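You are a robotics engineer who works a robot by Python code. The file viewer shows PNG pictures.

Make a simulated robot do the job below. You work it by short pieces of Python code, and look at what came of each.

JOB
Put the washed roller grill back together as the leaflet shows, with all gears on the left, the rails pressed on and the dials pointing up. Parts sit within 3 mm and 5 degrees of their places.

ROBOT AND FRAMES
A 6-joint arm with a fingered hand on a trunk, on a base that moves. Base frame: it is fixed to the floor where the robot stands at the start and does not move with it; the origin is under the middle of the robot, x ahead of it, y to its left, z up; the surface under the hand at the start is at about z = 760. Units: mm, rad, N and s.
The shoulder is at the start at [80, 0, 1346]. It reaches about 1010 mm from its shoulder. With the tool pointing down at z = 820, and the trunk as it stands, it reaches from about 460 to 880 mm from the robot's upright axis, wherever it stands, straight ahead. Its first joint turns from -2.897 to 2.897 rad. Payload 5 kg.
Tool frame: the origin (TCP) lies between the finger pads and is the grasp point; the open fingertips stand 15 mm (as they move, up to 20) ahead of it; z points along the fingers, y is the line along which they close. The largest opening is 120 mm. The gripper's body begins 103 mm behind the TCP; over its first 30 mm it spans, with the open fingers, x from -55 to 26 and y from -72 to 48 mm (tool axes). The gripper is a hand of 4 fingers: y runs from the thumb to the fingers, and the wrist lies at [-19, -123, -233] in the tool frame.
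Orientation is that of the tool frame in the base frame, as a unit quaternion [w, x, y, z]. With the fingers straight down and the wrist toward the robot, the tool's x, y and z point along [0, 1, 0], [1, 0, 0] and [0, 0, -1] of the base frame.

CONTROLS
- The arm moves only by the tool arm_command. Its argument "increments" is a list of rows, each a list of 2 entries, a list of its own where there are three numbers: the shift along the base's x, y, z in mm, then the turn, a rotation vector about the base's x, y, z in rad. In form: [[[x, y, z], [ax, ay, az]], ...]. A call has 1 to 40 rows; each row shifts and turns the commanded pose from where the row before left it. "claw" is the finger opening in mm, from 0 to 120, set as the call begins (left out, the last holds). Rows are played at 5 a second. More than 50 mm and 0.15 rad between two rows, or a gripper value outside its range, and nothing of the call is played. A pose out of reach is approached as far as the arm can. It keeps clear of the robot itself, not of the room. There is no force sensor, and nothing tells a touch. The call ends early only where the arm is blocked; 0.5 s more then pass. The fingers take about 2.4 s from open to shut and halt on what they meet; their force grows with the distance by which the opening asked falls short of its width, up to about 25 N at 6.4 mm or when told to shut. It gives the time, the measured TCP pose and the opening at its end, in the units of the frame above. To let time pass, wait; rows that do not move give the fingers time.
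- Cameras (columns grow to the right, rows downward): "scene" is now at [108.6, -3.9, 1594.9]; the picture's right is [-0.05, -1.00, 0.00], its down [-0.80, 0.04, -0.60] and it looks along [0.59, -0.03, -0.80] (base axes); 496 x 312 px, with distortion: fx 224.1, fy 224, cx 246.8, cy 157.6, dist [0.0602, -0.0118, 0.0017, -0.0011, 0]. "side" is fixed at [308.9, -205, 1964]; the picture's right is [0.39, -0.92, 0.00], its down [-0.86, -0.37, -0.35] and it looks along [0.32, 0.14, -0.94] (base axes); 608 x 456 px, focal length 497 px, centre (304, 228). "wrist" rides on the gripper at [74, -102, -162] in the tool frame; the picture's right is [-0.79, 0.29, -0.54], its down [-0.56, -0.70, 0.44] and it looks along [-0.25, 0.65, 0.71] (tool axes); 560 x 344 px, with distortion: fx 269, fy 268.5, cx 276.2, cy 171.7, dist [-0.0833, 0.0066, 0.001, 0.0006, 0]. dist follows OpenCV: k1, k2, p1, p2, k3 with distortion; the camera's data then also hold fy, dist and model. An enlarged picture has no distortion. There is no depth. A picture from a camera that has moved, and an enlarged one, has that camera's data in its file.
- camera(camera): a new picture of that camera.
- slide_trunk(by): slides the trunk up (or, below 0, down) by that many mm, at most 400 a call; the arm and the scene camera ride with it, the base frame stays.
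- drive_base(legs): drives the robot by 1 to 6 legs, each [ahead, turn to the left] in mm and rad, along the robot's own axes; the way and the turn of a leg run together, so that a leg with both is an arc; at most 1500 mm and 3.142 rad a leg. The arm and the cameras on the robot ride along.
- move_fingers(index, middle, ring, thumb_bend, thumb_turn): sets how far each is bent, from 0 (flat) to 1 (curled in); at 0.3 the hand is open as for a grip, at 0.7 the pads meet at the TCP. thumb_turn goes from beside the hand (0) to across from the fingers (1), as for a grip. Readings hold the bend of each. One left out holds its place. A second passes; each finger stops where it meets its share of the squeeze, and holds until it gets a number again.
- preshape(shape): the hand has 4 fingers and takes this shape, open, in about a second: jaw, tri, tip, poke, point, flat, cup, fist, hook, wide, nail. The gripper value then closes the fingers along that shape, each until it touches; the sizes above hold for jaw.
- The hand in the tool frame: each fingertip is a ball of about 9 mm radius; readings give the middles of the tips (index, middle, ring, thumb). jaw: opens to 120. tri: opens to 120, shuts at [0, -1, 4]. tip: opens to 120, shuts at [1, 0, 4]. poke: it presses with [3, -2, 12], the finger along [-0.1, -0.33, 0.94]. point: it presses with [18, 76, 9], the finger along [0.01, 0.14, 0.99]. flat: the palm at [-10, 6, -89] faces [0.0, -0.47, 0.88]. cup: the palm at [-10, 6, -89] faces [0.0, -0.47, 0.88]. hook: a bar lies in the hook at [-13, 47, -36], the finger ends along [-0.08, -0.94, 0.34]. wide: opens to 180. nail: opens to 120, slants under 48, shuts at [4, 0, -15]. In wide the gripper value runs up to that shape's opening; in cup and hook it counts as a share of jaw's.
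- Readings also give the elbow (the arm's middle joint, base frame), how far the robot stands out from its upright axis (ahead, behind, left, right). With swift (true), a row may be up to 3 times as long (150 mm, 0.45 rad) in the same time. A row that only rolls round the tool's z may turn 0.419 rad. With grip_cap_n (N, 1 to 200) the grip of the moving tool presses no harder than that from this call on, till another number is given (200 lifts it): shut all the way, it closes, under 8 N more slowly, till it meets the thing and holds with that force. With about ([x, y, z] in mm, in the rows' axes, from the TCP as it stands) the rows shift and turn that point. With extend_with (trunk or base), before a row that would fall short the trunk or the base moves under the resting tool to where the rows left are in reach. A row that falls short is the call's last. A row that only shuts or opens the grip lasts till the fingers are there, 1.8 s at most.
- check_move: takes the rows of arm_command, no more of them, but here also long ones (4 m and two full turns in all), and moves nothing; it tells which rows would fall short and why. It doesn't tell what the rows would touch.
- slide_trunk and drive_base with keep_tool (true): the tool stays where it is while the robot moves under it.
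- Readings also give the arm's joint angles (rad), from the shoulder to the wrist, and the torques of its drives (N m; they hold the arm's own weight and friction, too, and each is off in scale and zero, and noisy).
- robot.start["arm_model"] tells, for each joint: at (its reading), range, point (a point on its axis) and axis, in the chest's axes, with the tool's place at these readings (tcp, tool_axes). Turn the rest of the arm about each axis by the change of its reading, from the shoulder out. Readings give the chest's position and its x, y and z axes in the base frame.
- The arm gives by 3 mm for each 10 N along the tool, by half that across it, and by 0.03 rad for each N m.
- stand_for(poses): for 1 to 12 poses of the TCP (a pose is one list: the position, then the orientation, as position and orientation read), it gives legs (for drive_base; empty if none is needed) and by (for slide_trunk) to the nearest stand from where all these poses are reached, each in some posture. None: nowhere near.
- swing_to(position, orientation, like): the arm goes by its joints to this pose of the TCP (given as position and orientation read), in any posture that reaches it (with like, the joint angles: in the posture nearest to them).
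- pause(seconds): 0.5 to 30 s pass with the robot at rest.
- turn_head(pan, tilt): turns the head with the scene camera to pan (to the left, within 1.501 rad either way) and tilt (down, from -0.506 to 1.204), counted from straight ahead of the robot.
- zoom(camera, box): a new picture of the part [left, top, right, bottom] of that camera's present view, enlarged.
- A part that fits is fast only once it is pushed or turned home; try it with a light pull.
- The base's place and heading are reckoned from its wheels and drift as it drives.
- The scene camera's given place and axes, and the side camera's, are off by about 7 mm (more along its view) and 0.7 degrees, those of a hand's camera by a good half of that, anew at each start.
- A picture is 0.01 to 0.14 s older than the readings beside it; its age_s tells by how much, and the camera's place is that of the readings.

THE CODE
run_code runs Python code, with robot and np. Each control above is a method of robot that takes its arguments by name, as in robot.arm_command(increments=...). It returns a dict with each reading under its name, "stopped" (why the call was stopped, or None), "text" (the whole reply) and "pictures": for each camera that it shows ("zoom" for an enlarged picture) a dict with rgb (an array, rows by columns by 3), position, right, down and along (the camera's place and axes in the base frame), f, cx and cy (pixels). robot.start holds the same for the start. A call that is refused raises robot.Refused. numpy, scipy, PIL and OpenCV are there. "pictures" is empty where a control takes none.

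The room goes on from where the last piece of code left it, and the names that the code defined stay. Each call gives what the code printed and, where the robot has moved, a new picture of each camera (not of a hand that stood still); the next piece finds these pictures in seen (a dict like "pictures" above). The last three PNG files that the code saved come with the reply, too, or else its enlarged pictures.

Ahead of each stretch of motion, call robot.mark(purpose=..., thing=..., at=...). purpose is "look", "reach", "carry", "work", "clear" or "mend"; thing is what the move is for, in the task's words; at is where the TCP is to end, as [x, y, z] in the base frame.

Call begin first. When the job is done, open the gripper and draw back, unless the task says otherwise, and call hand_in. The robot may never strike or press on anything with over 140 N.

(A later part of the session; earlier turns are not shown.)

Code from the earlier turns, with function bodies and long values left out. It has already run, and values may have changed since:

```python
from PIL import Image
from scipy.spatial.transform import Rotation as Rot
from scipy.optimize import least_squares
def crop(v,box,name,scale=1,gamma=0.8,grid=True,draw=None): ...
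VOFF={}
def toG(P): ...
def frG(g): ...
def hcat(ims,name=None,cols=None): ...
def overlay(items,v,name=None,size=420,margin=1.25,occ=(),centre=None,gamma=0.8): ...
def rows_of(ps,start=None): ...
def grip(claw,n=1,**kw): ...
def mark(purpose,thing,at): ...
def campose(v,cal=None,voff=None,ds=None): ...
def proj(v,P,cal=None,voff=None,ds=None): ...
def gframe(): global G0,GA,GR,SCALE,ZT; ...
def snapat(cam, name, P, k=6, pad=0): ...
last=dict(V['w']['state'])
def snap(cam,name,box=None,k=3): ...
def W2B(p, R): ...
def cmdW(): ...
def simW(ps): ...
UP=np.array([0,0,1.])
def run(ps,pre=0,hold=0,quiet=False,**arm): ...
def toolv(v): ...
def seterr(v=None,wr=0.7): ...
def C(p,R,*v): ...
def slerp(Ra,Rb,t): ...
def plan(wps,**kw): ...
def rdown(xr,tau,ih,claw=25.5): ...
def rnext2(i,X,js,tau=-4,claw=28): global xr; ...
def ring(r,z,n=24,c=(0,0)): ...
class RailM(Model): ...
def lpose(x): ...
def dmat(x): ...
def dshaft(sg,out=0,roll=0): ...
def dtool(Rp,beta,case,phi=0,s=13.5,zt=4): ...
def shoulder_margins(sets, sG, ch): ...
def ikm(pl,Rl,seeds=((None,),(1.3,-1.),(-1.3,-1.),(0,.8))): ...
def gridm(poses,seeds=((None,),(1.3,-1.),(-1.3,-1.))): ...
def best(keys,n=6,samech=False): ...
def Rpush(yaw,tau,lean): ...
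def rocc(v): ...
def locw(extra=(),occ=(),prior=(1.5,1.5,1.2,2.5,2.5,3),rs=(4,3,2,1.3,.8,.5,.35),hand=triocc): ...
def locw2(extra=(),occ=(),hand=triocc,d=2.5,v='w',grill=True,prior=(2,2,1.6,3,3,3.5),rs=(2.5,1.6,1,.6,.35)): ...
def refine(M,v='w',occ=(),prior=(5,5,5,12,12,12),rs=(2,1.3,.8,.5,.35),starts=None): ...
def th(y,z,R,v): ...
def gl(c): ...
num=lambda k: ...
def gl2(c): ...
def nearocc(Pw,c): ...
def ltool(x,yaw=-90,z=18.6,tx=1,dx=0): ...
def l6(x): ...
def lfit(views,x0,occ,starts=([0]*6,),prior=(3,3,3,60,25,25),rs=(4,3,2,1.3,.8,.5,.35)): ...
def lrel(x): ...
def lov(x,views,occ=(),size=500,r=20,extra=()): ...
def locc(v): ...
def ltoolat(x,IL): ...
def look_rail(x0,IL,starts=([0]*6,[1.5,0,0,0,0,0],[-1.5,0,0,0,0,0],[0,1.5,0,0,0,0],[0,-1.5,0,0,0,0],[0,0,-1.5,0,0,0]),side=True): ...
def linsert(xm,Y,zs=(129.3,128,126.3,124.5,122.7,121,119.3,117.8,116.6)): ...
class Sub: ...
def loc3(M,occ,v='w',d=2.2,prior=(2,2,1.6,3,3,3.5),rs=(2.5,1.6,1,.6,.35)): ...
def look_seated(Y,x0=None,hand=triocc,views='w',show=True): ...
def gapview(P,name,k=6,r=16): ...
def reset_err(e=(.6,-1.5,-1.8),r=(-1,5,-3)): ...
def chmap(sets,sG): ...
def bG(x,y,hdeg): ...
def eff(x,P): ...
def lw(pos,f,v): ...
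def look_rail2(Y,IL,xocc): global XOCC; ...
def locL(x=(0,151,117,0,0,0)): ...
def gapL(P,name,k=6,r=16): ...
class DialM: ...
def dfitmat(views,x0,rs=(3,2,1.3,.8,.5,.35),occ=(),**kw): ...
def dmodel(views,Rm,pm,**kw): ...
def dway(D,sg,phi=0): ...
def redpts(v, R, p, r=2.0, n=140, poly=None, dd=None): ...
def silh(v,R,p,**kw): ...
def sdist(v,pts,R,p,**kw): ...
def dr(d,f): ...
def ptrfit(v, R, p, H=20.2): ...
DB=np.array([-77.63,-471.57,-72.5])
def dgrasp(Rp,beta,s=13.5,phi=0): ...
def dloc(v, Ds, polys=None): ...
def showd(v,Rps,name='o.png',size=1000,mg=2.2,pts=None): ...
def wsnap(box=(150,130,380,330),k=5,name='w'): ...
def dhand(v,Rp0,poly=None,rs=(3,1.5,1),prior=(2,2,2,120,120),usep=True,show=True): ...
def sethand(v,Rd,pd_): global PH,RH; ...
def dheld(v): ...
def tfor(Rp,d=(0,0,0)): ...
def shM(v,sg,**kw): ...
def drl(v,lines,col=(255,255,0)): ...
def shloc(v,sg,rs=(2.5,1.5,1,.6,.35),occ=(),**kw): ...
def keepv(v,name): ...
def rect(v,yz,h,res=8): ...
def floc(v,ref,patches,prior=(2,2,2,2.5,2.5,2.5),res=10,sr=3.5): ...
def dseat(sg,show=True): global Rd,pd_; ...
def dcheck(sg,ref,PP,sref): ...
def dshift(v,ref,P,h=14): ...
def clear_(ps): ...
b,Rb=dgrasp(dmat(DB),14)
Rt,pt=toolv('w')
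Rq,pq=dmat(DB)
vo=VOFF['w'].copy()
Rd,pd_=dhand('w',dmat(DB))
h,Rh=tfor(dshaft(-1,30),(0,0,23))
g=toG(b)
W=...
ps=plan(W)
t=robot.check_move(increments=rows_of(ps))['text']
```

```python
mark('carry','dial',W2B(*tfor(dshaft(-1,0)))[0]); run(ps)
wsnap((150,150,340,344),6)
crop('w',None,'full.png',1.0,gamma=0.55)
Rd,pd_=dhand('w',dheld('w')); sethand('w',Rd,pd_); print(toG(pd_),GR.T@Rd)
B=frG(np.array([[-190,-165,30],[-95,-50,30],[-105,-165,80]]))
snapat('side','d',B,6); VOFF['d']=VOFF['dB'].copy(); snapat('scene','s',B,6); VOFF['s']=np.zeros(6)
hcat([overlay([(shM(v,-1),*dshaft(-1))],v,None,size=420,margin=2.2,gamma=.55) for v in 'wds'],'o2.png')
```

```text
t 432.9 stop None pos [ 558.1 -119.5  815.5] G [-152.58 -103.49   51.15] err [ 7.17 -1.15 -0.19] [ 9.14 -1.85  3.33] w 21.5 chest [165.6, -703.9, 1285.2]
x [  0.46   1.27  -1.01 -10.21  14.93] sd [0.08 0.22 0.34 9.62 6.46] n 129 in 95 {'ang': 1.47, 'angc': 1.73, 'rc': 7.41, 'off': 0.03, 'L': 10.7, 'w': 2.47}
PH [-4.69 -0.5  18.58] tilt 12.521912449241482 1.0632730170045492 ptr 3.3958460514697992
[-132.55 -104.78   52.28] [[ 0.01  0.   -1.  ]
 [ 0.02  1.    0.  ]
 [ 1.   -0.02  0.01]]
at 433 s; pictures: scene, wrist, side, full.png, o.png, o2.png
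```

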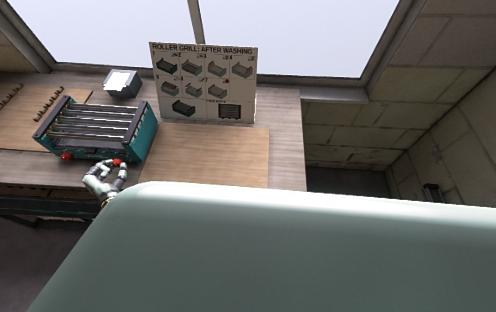

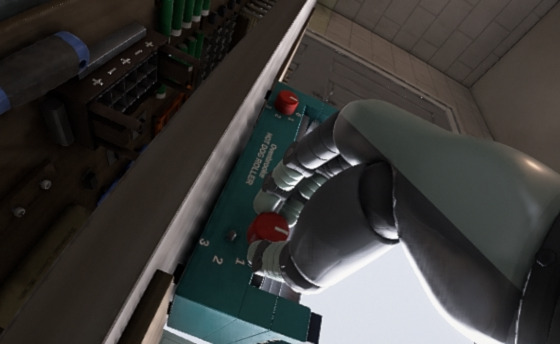

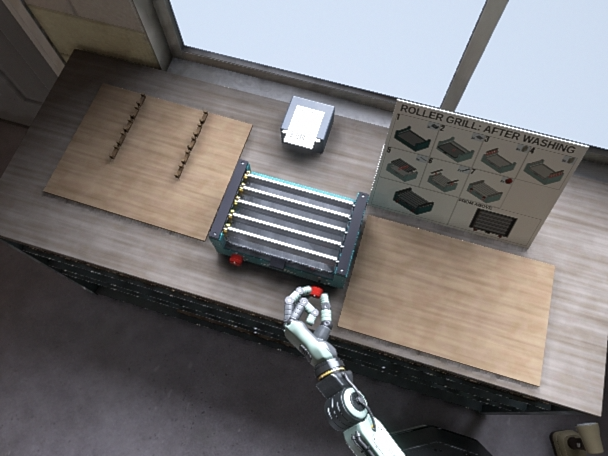

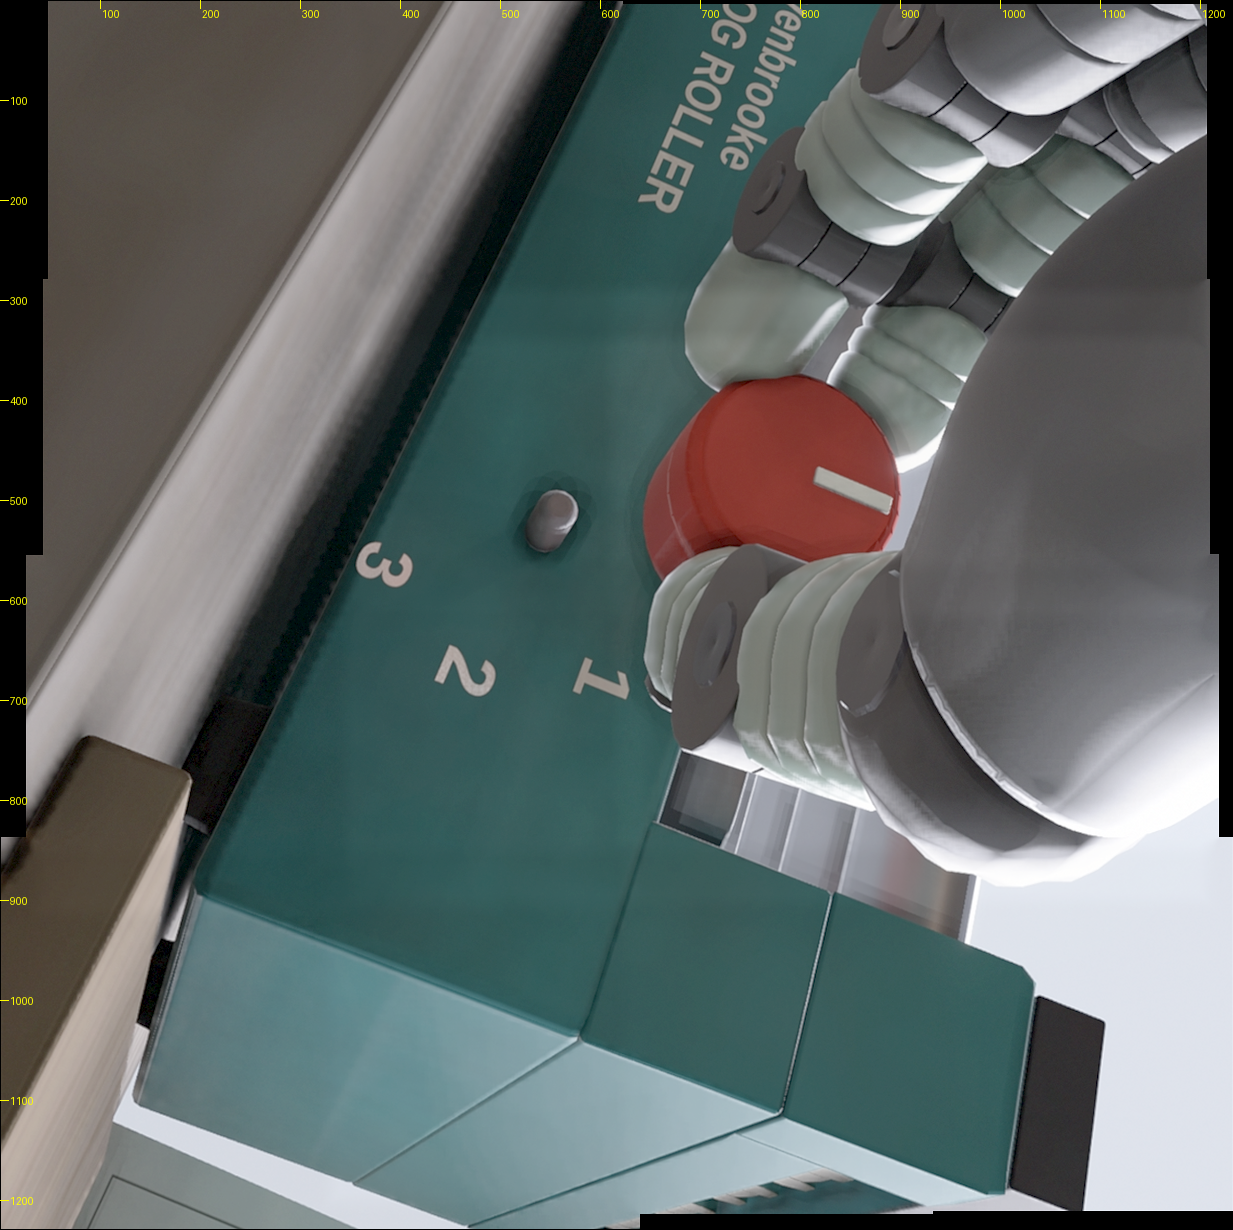

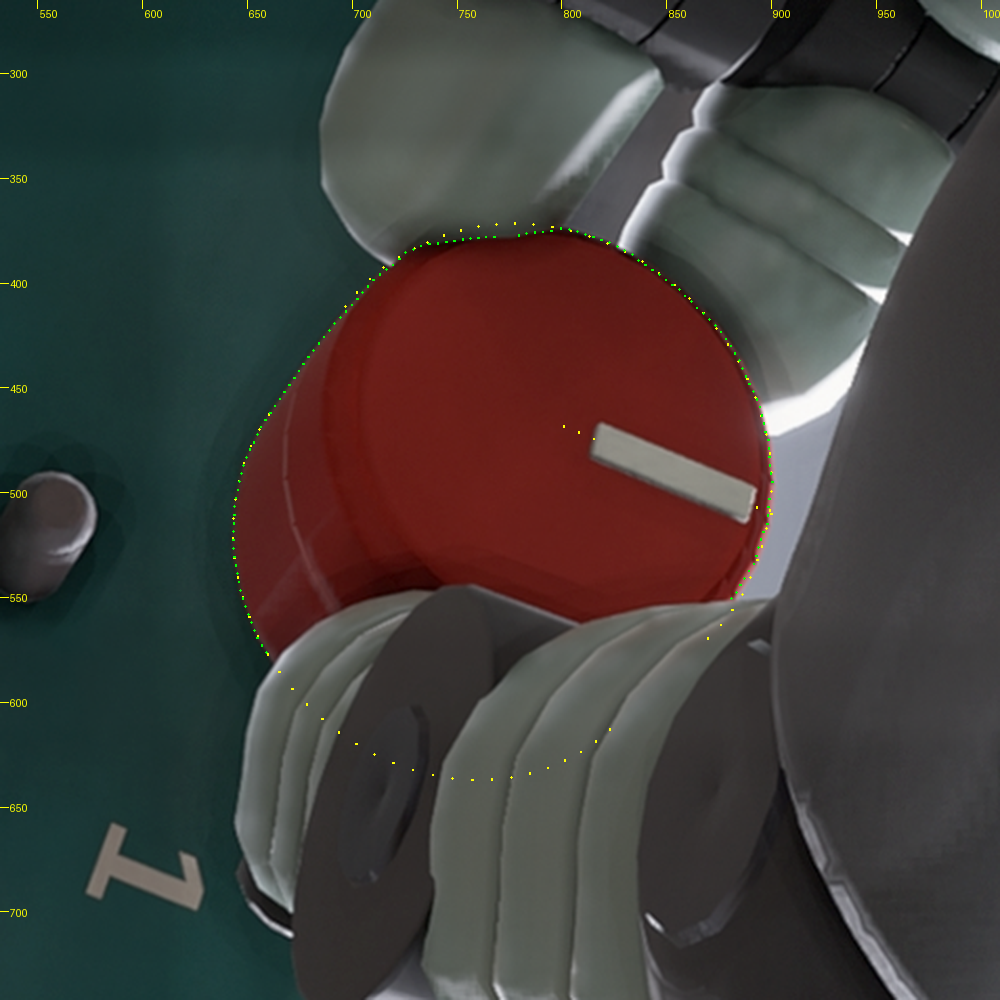

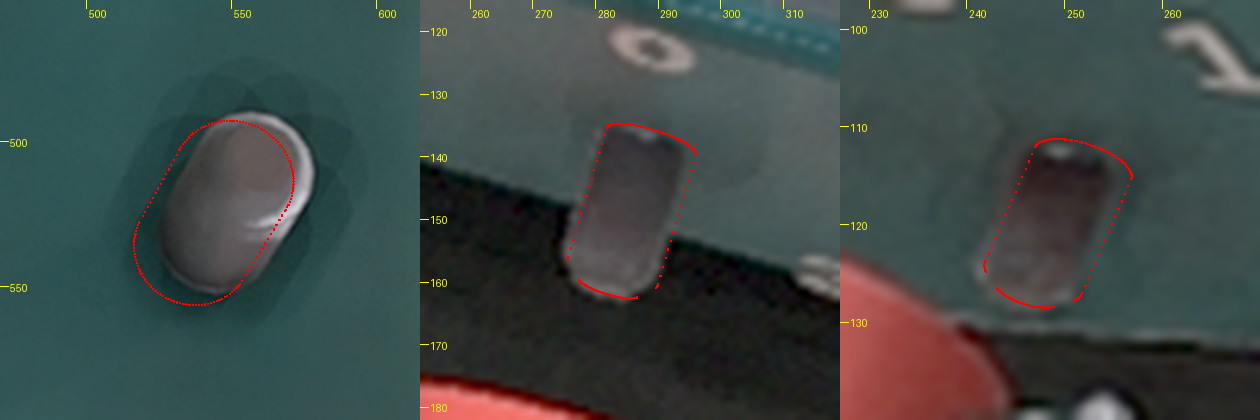

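```python
shloc('w',-1); shloc('d',-1,rs=(1,.7,.5),H=10.2)
R_,p_=dheld('w'); print(toG(p_))
def dside(v,R_,p_):
    x=np.zeros(2)
    for r in(2.5,1.2):
        pts=redpts(v,R_,p_+GR[:,:2]@x,r=r,n=160)
        def res(y): e=sdist(v,pts,R_,p_+GR[:,:2]@y)/0.15; return np.sign(e)*np.sqrt(np.log1p(e**2))
        x=least_squares(res,x).x
    print(v,'dial offset vs wrist estimate',x); return x
dside('d',R_,p_)
hcat([overlay([(shM(v,-1),*dshaft(-1))],v,None,size=420,margin=2.2,gamma=.55) for v in 'wd']+[showd('d',[(R_,p_)],None,size=420,mg=1.4)],'o.png')
Image.fromarray((255*(rect('w',(-90,50),90,6)/255.)**.55).astype(np.uint8)[200:850]).save('r.png')
```

```text
w shift [ 0.38 -0.73 -0.73] q 0.57
d shift [ 0.02 -0.08  0.  ] q 0.14
[-132.17 -105.51   51.55]
d dial offset vs wrist estimate [-1.26 -0.6 ]
at 433 s; pictures: o.png, r.png
```

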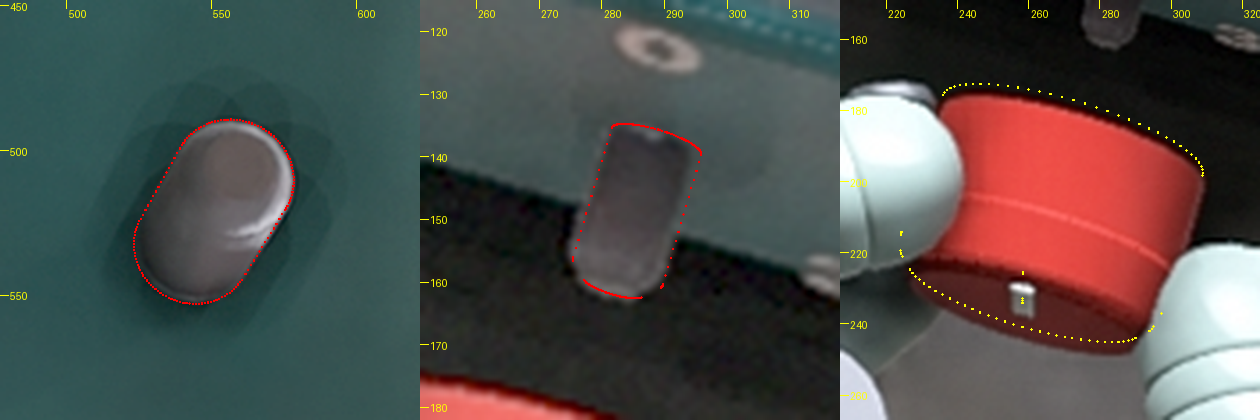

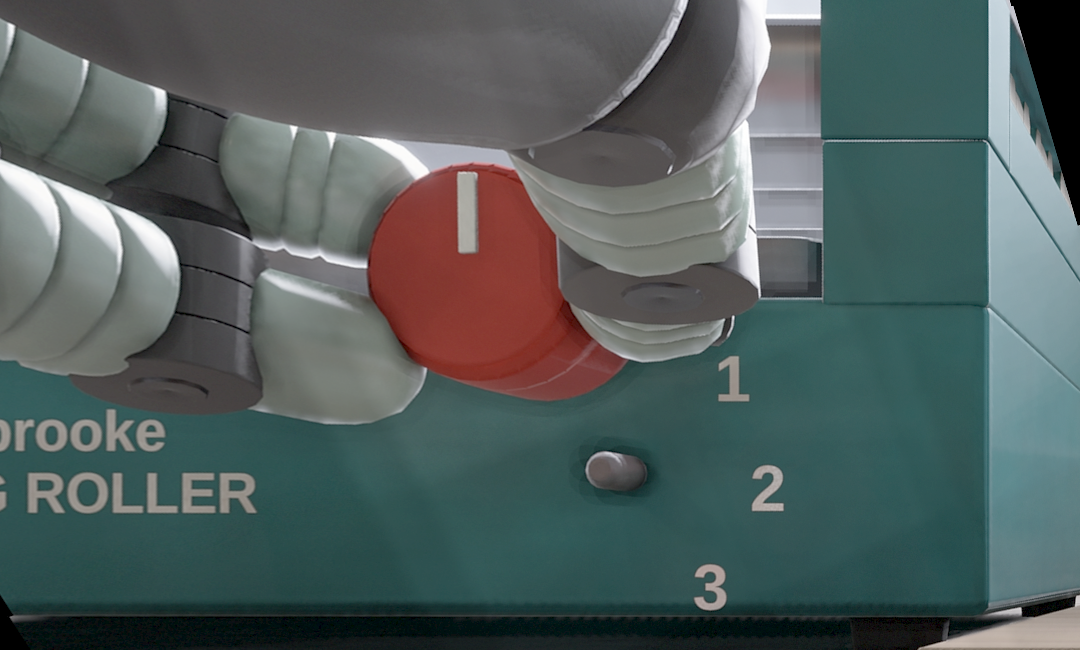

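```python
ray=frG([-110,-105,27.7])-campose('w')[1]; ray/=np.linalg.norm(ray); VOFF['w'][:3]+=-1.5*ray
R_,p_=dheld('w'); print(toG(p_)); dside('d',R_,p_)
keepv('w','fR'); keepv('d','dR2'); seterr('w')
p1,R1=tfor(dshaft(-1,18),(0,0,3)); p2,R2=tfor(dshaft(-1,13))
ps=plan([C(p1,R1,12),C(p2,R2,4)],blend=4); run(ps)
wsnap((150,150,340,344),6); crop('w',None,'full.png',1.0,gamma=0.55)
PR=[(-132.5,-123.5,19.5,25),(-122.5,-114.5,9.5,14),(-45,-30,20,29.5),(-24,-8,20,29.5),(-167,-160,52,60)]
floc('w','fR',PR)
Rd,pd_=dhand('w',dheld('w')); sethand('w',Rd,pd_); print('dial',toG(pd_),(GR.T@Rd).round(3),'cam',toG(campose('w')[1]))
snapat('side','d',B,6); VOFF['d']=VOFF['dR2'].copy(); snapat('scene','s',B,6); VOFF['s']=np.zeros(6); dside('d',Rd,pd_)
hcat([showd(v,[(Rd,pd_)],None,size=620,mg=1.5,pts=proj(v,shM(v,-1).P@dshaft(-1)[0].T+dshaft(-1)[1])) for v in 'ds'],'o2.png')
```

```text
[-133.53 -106.15   51.46]
d dial offset vs wrist estimate [0.12 0.04]
err G [ 6.28 -2.5  -0.17] [ 6.5  -6.37  2.69]
5 rows, least margin 0.94 at 0
t 434.3 stop None pos [ 573.2 -116.7  792. ] G [-137.27 -102.29   27.65] err [ 6.95 -1.14  0.32] [ 3.7  -3.63  2.59] w 21.5 chest [165.6, -703.7, 1285.2]
[(0.9, 0.02, 0.13), (1.0, 0.0, -0.03), (0.15, 1.47, -0.88), (0.43, 0.71, -0.74), (0.95, -0.01, 0.03)] voff G [-1.55 -2.03 -0.4 ] [-7.14 -0.45 -1.39]
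x [-0.15 -0.36  0.37  0.05  0.26] sd [0.08 0.22 0.32 9.47 6.77] n 126 in 94 {'ang': -0.58, 'angc': -0.42, 'rc': 7.32, 'off': 0.02, 'L': 10.74, 'w': 2.49}
PH [-4.48 -0.86 18.24] tilt 12.50671693404196 1.061051209425952 ptr 2.8191340494408066
dial [-119.79 -104.89   27.36] [[ 0.    0.   -1.  ]
 [-0.01  1.    0.  ]
 [ 1.    0.01  0.  ]] cam [-315.85 -207.72  -14.19]
d dial offset vs wrist estimate [1.78 0.71]
at 434 s; pictures: scene, wrist, side, full.png, o.png, o2.png
```

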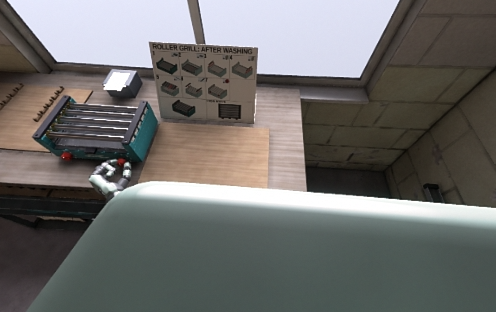

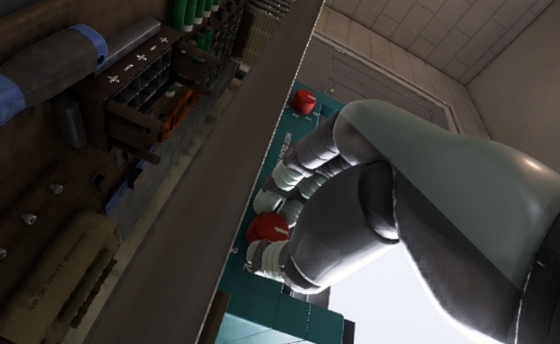

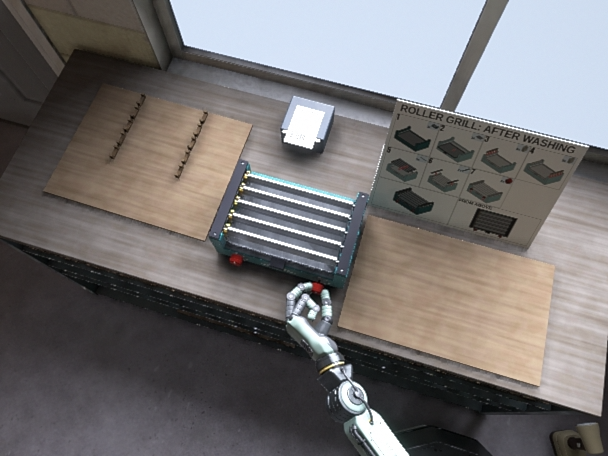

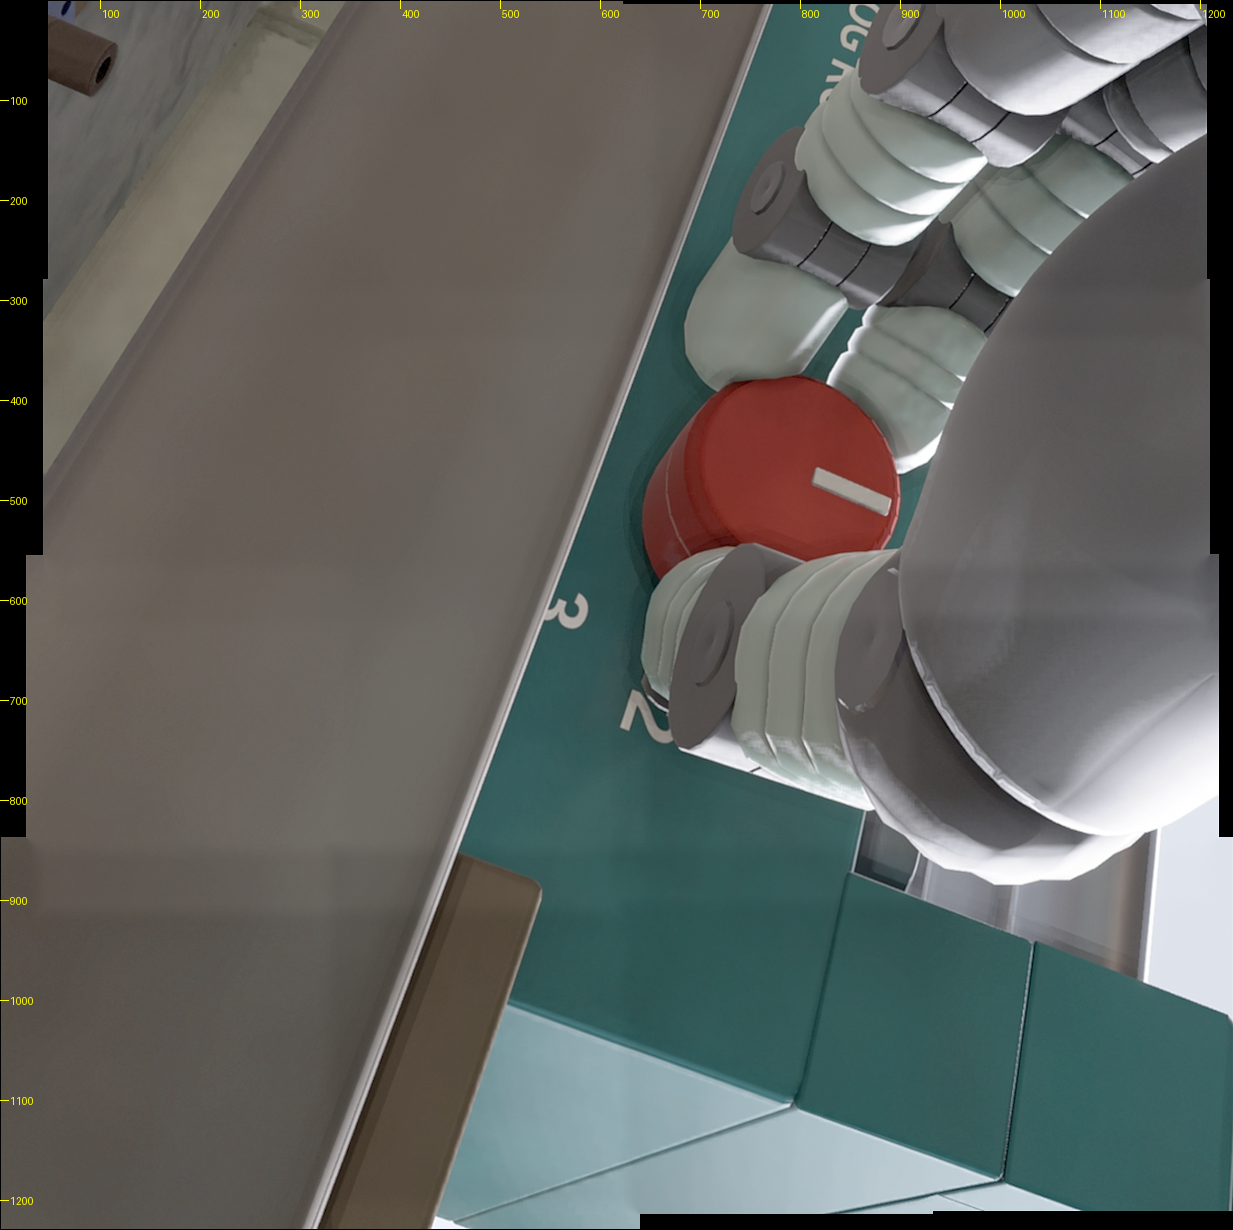

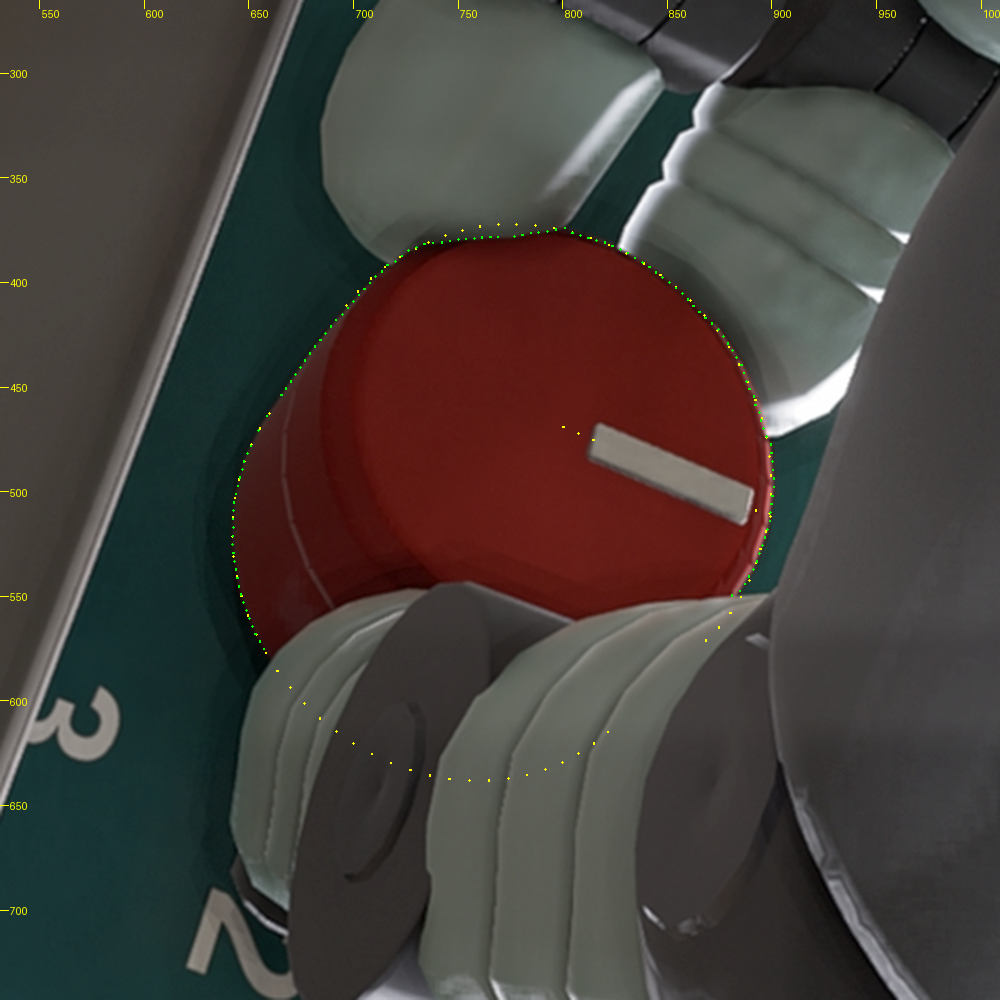

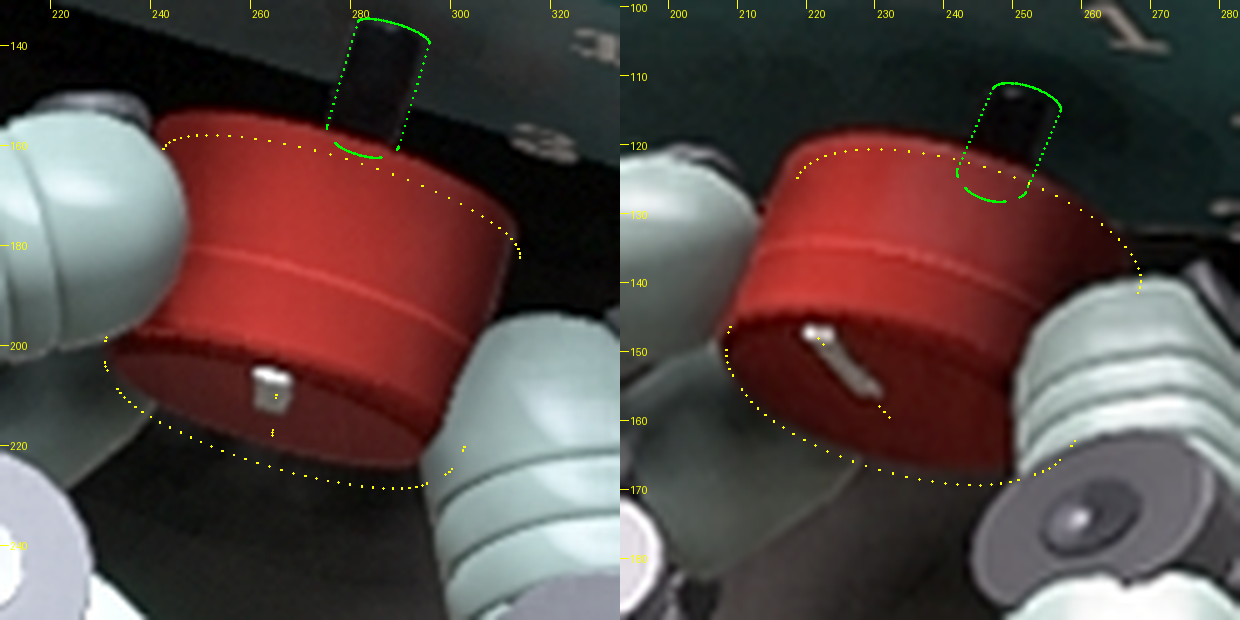

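```python
PR=[(-132.5,-123.5,19.5,23.5),(-122.5,-114.5,9.5,14),(-167,-160,52,60),(-167,-160,79,87),(-144,-136.2,79,87),(-144,-136.2,53,60),(-10,2,20,25)]
floc('w','fR',PR); R_,p_=dheld('w'); print(toG(p_)); x=dside('d',R_,p_)
```

```text
[(0.98, 0.01, 0.11), (1.0, 0.03, 0.03), (0.95, -0.09, -0.28), (0.94, -0.08, -0.26), (0.94, 0.08, 0.41), (0.95, 0.03, 0.01), (0.96, -0.04, -0.11)] voff G [-1.38 -0.88 -1.42] [-1.91 -3.65 -5.31]
[-119.35 -104.72   27.5 ]
d dial offset vs wrist estimate [1.37 0.56]
at 434 s; pictures: none, as the robot has not moved
```

```python
ray=frG([-110,-105,27.7])-campose('w')[1]; ray/=np.linalg.norm(ray); VOFF['w'][:3]+=1.2*ray; print(toG(dheld('w')[1])); seterr('w'); tqf=np.array(last['joint torques'])
p1,R1=tfor(dshaft(-1,11),(0,.1,0)); p2,R2=tfor(dshaft(-1,-1.5),(0,.1,0))
mark('work','dial',W2B(*tfor(dshaft(-1,0)))[0])
ps=plan([C(p1,R1,1.5),C(p2,R2,2.6)],blend=1); run(ps); print(np.array(last['joint torques'])-tqf)
PR=[(-132.5,-123.5,19.5,23.5),(-167,-160,52,60),(-167,-160,79,87),(-144,-136.2,53,60),(-10,2,20,25)]
dcheck(-1,'fR',PR,'dR2'); keepv('d','d1')
```

```text
[-118.29 -104.2    27.72]
err G [ 6.36 -1.24 -0.02] [ 4.49 -5.96 -3.5 ]
8 rows, least margin 1.04 at 0
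t 436.1 stop None pos [ 586.3 -116.4  793.6] G [-124.21 -103.38   29.25] err [ 5.26 -1.62  1.92] [ 8.02 -9.82  7.12] w 21.4 chest [165.2, -703.8, 1285.2]
[ 1.94  3.33 -0.03  0.52 -0.39  0.12 -0.11]
[(0.33, 0.95, -0.5), (0.95, -0.04, 0.04), (0.95, 0.01, -0.0), (0.94, 0.08, 0.13), (0.51, 0.3, -0.2)] voff G [-1.2   0.04 -1.42] [-1.05 -0.88 -1.68]
tool [-124.98 -104.98   27.59] tool - (cmd+ERR) [-2.69 -0.62  0.29]
{'d': array([0.  , 0.05, 1.02]), 's': array([0.02, 0.28, 1.44]), 'w': array([ 0.02, -0.38,  1.77])} {'ang': -0.66, 'angc': 0.53, 'rc': 7.42, 'off': 0.15, 'L': 10.69, 'w': 2.49}
PH [-3.99 -0.85 17.76]
at 436 s; pictures: scene, wrist, side, o2.png
```

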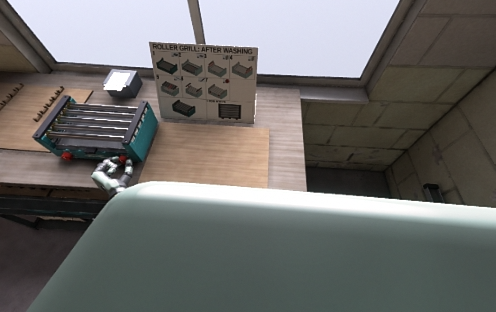

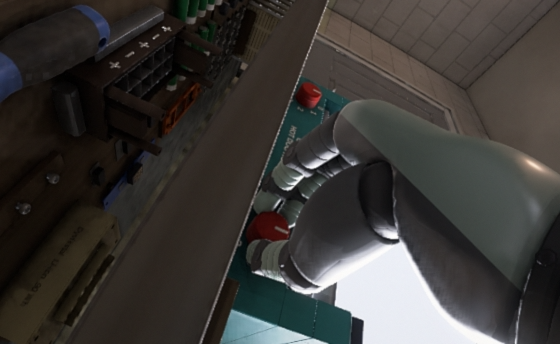

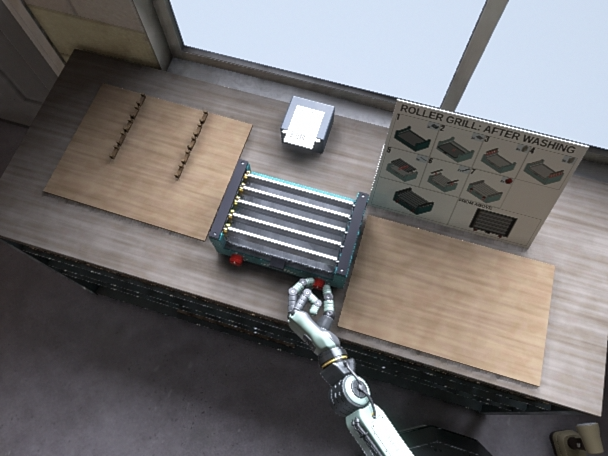

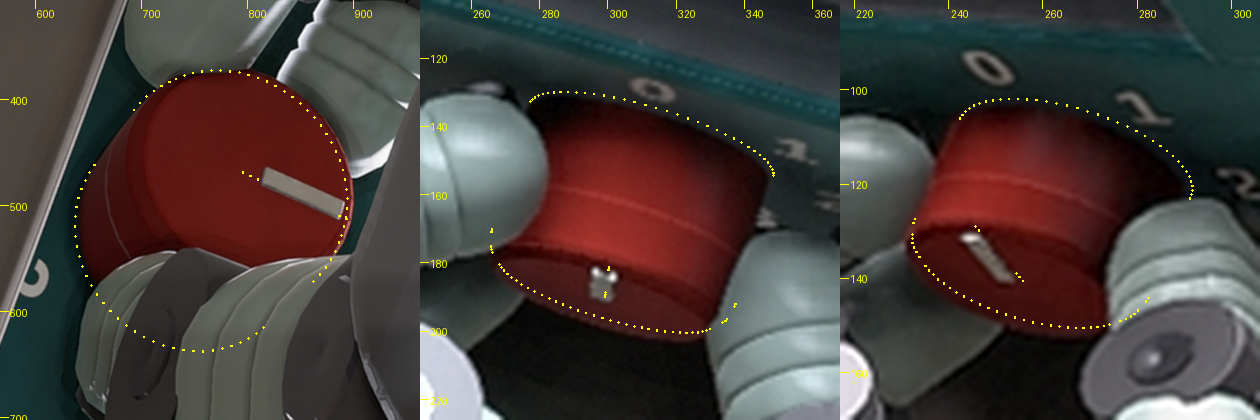

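```python
pc0,Rc0=cmdW()
ps=[W2B(pc0+GR@[d,0,0],Rc0) for d in(0.5,2.5,5,7.5,9.5,9.5)]
run(ps,claw=0,grip_cap_n=22); print(np.array(last['joint torques'])-tqf)
dcheck(-1,'fR',PR,'dR2'); keepv('d','d3')
for P in([-125,-105,35],[-100,-155,127],[-105,-105,50]): print(P,dshift('d','d1',P,h=14 if P[2]!=50 else 8))
```

```text
t 437.4 stop None pos [ 586.7 -116.6  792.2] G [-123.84 -103.62   27.85] err [-3.79 -2.83  0.52] [ 5.47 -8.49 10.36] w 20.2 chest [163.6, -702.4, 1286.1]
[ 7.97  8.82 -0.05  2.75 -1.33 -0.42 -0.38]
[(0.32, 0.69, -0.41), (0.96, -0.01, 0.1), (0.95, 0.01, -0.04), (0.78, -0.1, 0.28), (0.47, -0.46, 0.42)] voff G [-1.36 -0.68 -1.07] [ 1.01  0.13 -0.11]
tool [-123.85 -104.67   27.64] tool - (cmd+ERR) [-11.06  -0.3    0.34]
{'d': array([ 0.  , -0.09,  1.07]), 's': array([0.  , 0.03, 1.39]), 'w': array([ 0.16, -0.47,  2.02])} {'ang': -0.83, 'angc': 0.48, 'rc': 7.42, 'off': 0.17, 'L': 10.6, 'w': 2.45}
PH [-3.83 -1.29 16.36]
[-125, -105, 35] (array([0.07, 0.13, 0.04]), 0.951)
[-100, -155, 127] (array([ 0.01, -0.02,  0.  ]), 0.997)
[-105, -105, 50] (array([ 0.01, -0.  ,  0.  ]), 0.996)
at 437 s; pictures: scene, wrist, side, o2.png
```

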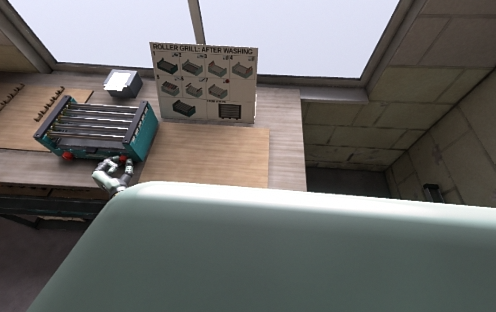

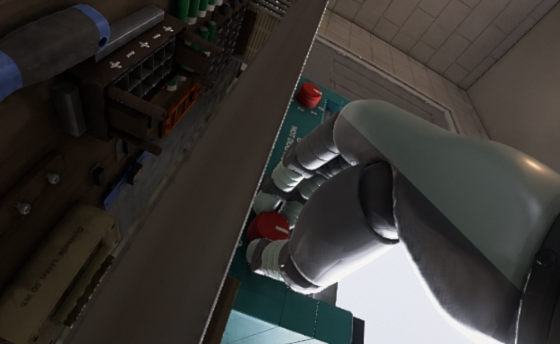

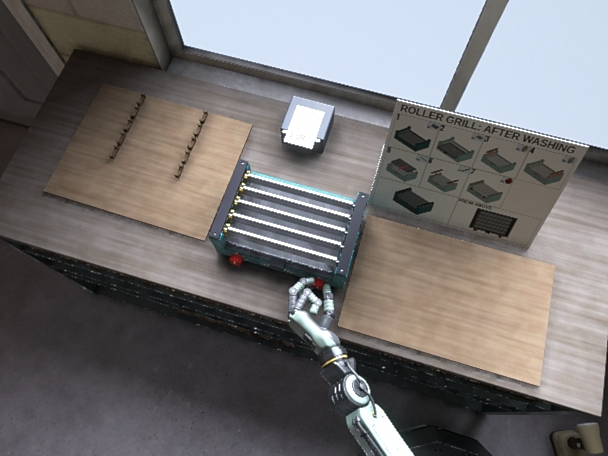

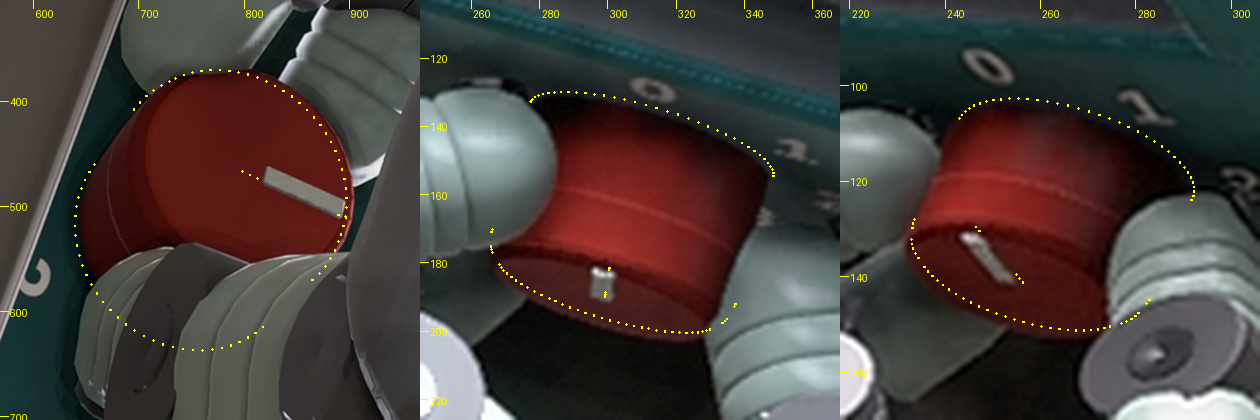

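```python
ps=[W2B(pc0+GR@[d,0,0],Rc0) for d in(5,0,-3,-4.5,-5.5)]
run(ps); print(np.array(last['joint torques'])-tqf)
dcheck(-1,'fR',PR,'dR2')
for P in([-125,-105,35],[-100,-155,127],[-105,-105,50]): print(P,dshift('d','d1',P,h=14 if P[2]!=50 else 8))
snap('wrist','w3',[270,65,350,135],6); VOFF['w3']=VOFF['w'].copy()
R0_,p0_=dshaft(1,0.3); showd('w3',[(R0_,p0_)],'o.png',size=700); print(ptrfit('w3',R0_,p0_,19.75))
```

```text
t 438.7 stop None pos [ 584.4 -115.8  792.4] G [-126.04 -102.58   28.05] err [ 8.83 -0.43  0.72] [ 7.71 -9.77  4.32] w 18.7 chest [166.5, -703.3, 1287.4]
[-1.43 -0.55  0.47  0.08  0.05  0.72  0.1 ]
[(0.31, -0.02, 0.15), (0.95, -0.07, -0.12), (0.95, -0.0, -0.01), (0.95, 0.08, 0.1), (0.68, 0.38, -0.2)] voff G [-1.75 -1.57 -0.58] [-0.56 -0.02 -1.72]
tool [-125.78 -104.88   27.42] tool - (cmd+ERR) [ 2.01 -0.52  0.11]
{'d': array([ 0.  , -0.05,  1.04]), 's': array([0.01, 0.12, 1.26]), 'w': array([ 0.14, -0.45,  1.78])} {'ang': -0.79, 'angc': 0.83, 'rc': 7.45, 'off': 0.21, 'L': 10.59, 'w': 2.46}
PH [-4.44 -1.   18.46]
[-125, -105, 35] (array([0.05, 0.01, 0.02]), 0.982)
[-100, -155, 127] (array([ 0.02, -0.02,  0.  ]), 0.996)
[-105, -105, 50] (array([ 0.04, -0.02,  0.01]), 0.991)
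{'ang': np.float64(-0.826240833363383), 'angc': np.float64(3.873380479386955), 'rc': np.float64(7.699212223787206), 'off': np.float64(0.6329392387026039), 'L': np.float64(10.873528859493048), 'w': np.float64(2.940894231383401)}
at 439 s; pictures: scene, wrist, side, o2.png, o.png
```

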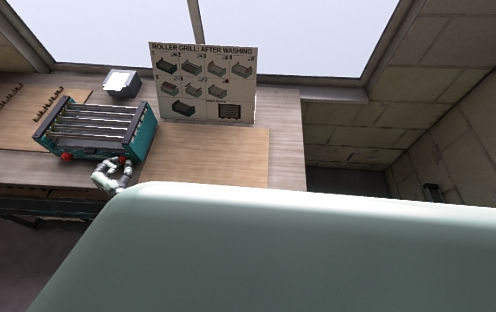

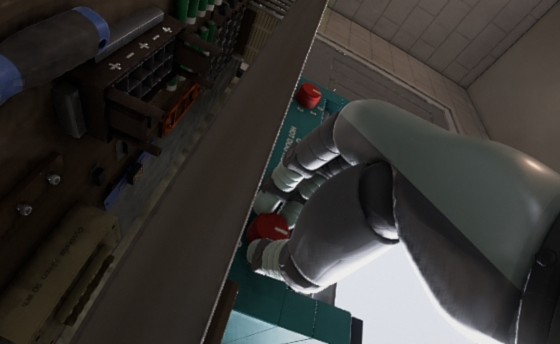

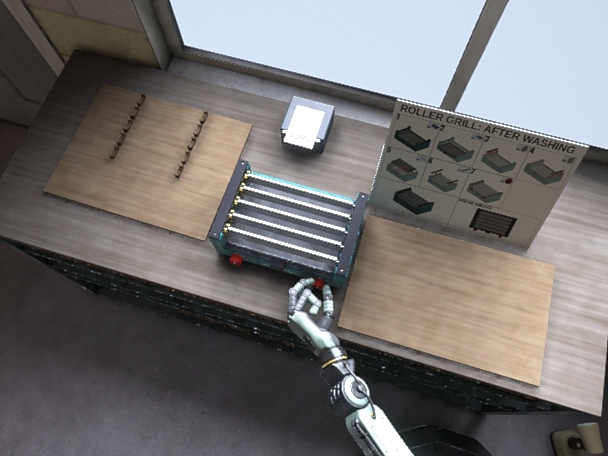

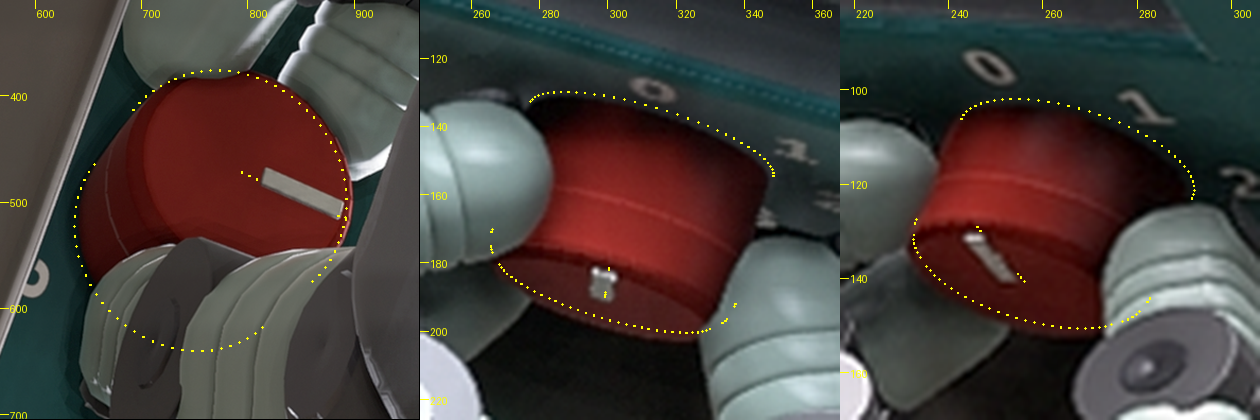

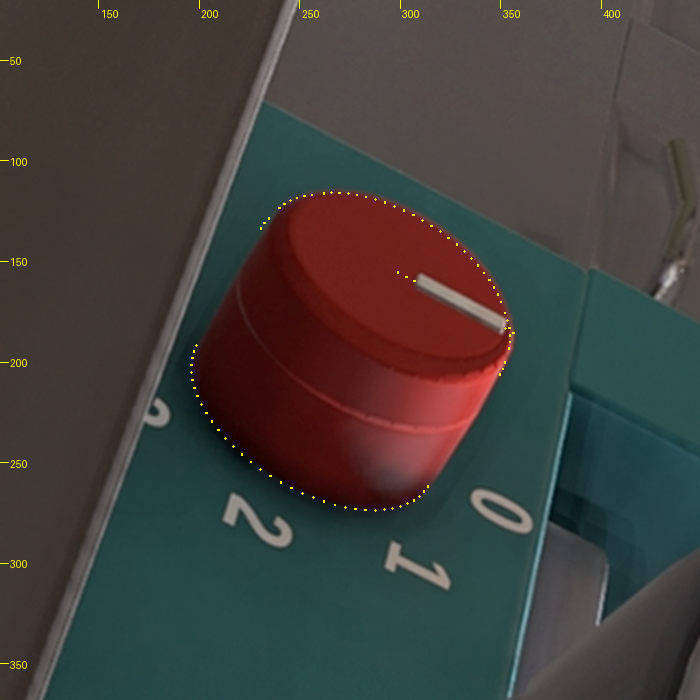

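```python
pcn,Rcn=cmdW(); pe=pcn+GR@[-125,-15,115]
ps=plan([(pcn+GR@[-36,0,3],Rcn,16),(pe,Rcn,40)]); print(clear_(ps)); t=robot.check_move(increments=rows_of(ps))['text']; print(t[:100])
if t.startswith('every row'):
    mark('clear','dial',W2B(pe,Rcn)[0])
    grip(42,1,grip_cap_n=12)
    run(ps,claw=70)
```

```text
7 rows, least margin 0.54 at 6
[(8, 0, 2, 2), (9, 0, 17, 2), (22, 0, 40, 2), (51, 0, 63, 2), (81, 0, 87, 2), (112, 0, 110, 2), (126, 0, 120, 2)]
every row is in reach
fingertips at the last pose, as now bent (base frame): [[459.0, -128.0, 897.0]
t 440.1 stop None pos [ 582.9 -116.3  793.2] G [-127.58 -102.92   28.85] err [ 7.33 -0.93  1.52] [ 8.02 -9.82  7.12] w 42.3 chest [166.1, -704.0, 1286.5]
[[10.7, 30.3, 5.5], [-12.4, 28.8, 5.1], [-32.2, -7.5, -66.4], [0.1, -32.4, 3.6]] [0.56, 0.56, 0.96, 0.55, 1.0]
t 441.9 stop None pos [ 458.8 -144.8  909. ] G [-254.   -118.18  144.65] err [ 5.91 -1.19  2.32] [ 7.96 -8.26  7.24] w 67.4 chest [166.1, -704.1, 1286.5]
at 442 s; pictures: scene, wrist, side
```

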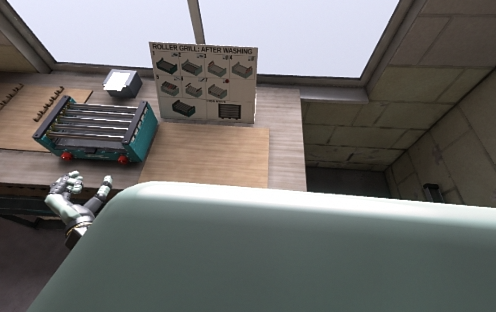

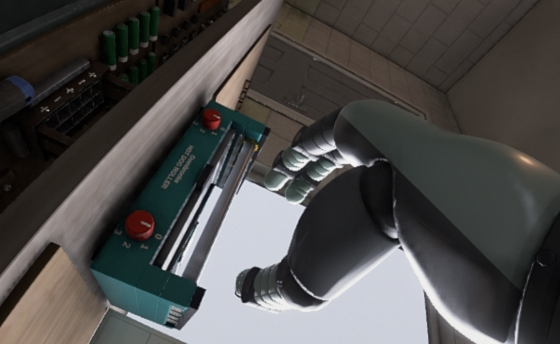

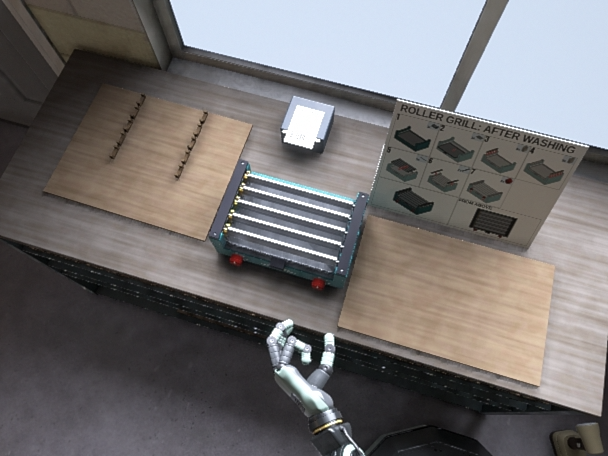

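```python
wsnap((80,85,285,340),5)
im=crop('w',None,None,1.0,gamma=0.55,grid=False).rotate(114,Image.BICUBIC,expand=True); w_,h_=im.size; im.crop((int(w_*.1),int(h_*.22),int(w_*.9),int(h_*.78))).save('f1.png')
BB=frG(np.array([[x,y,z] for x in(-135,110) for y in(-175,175) for z in(0,130)]))
snapat('side','d',BB,6); VOFF['d']=VOFF['dB'].copy(); crop('d',None,'f2.png',1.15,grid=False)
snapat('scene','s',BB,6); VOFF['s']=np.zeros(6); crop('s',None,'f3.png',1.4,grid=False)
```

```text
at 442 s; pictures: f1.png, f2.png, f3.png
```

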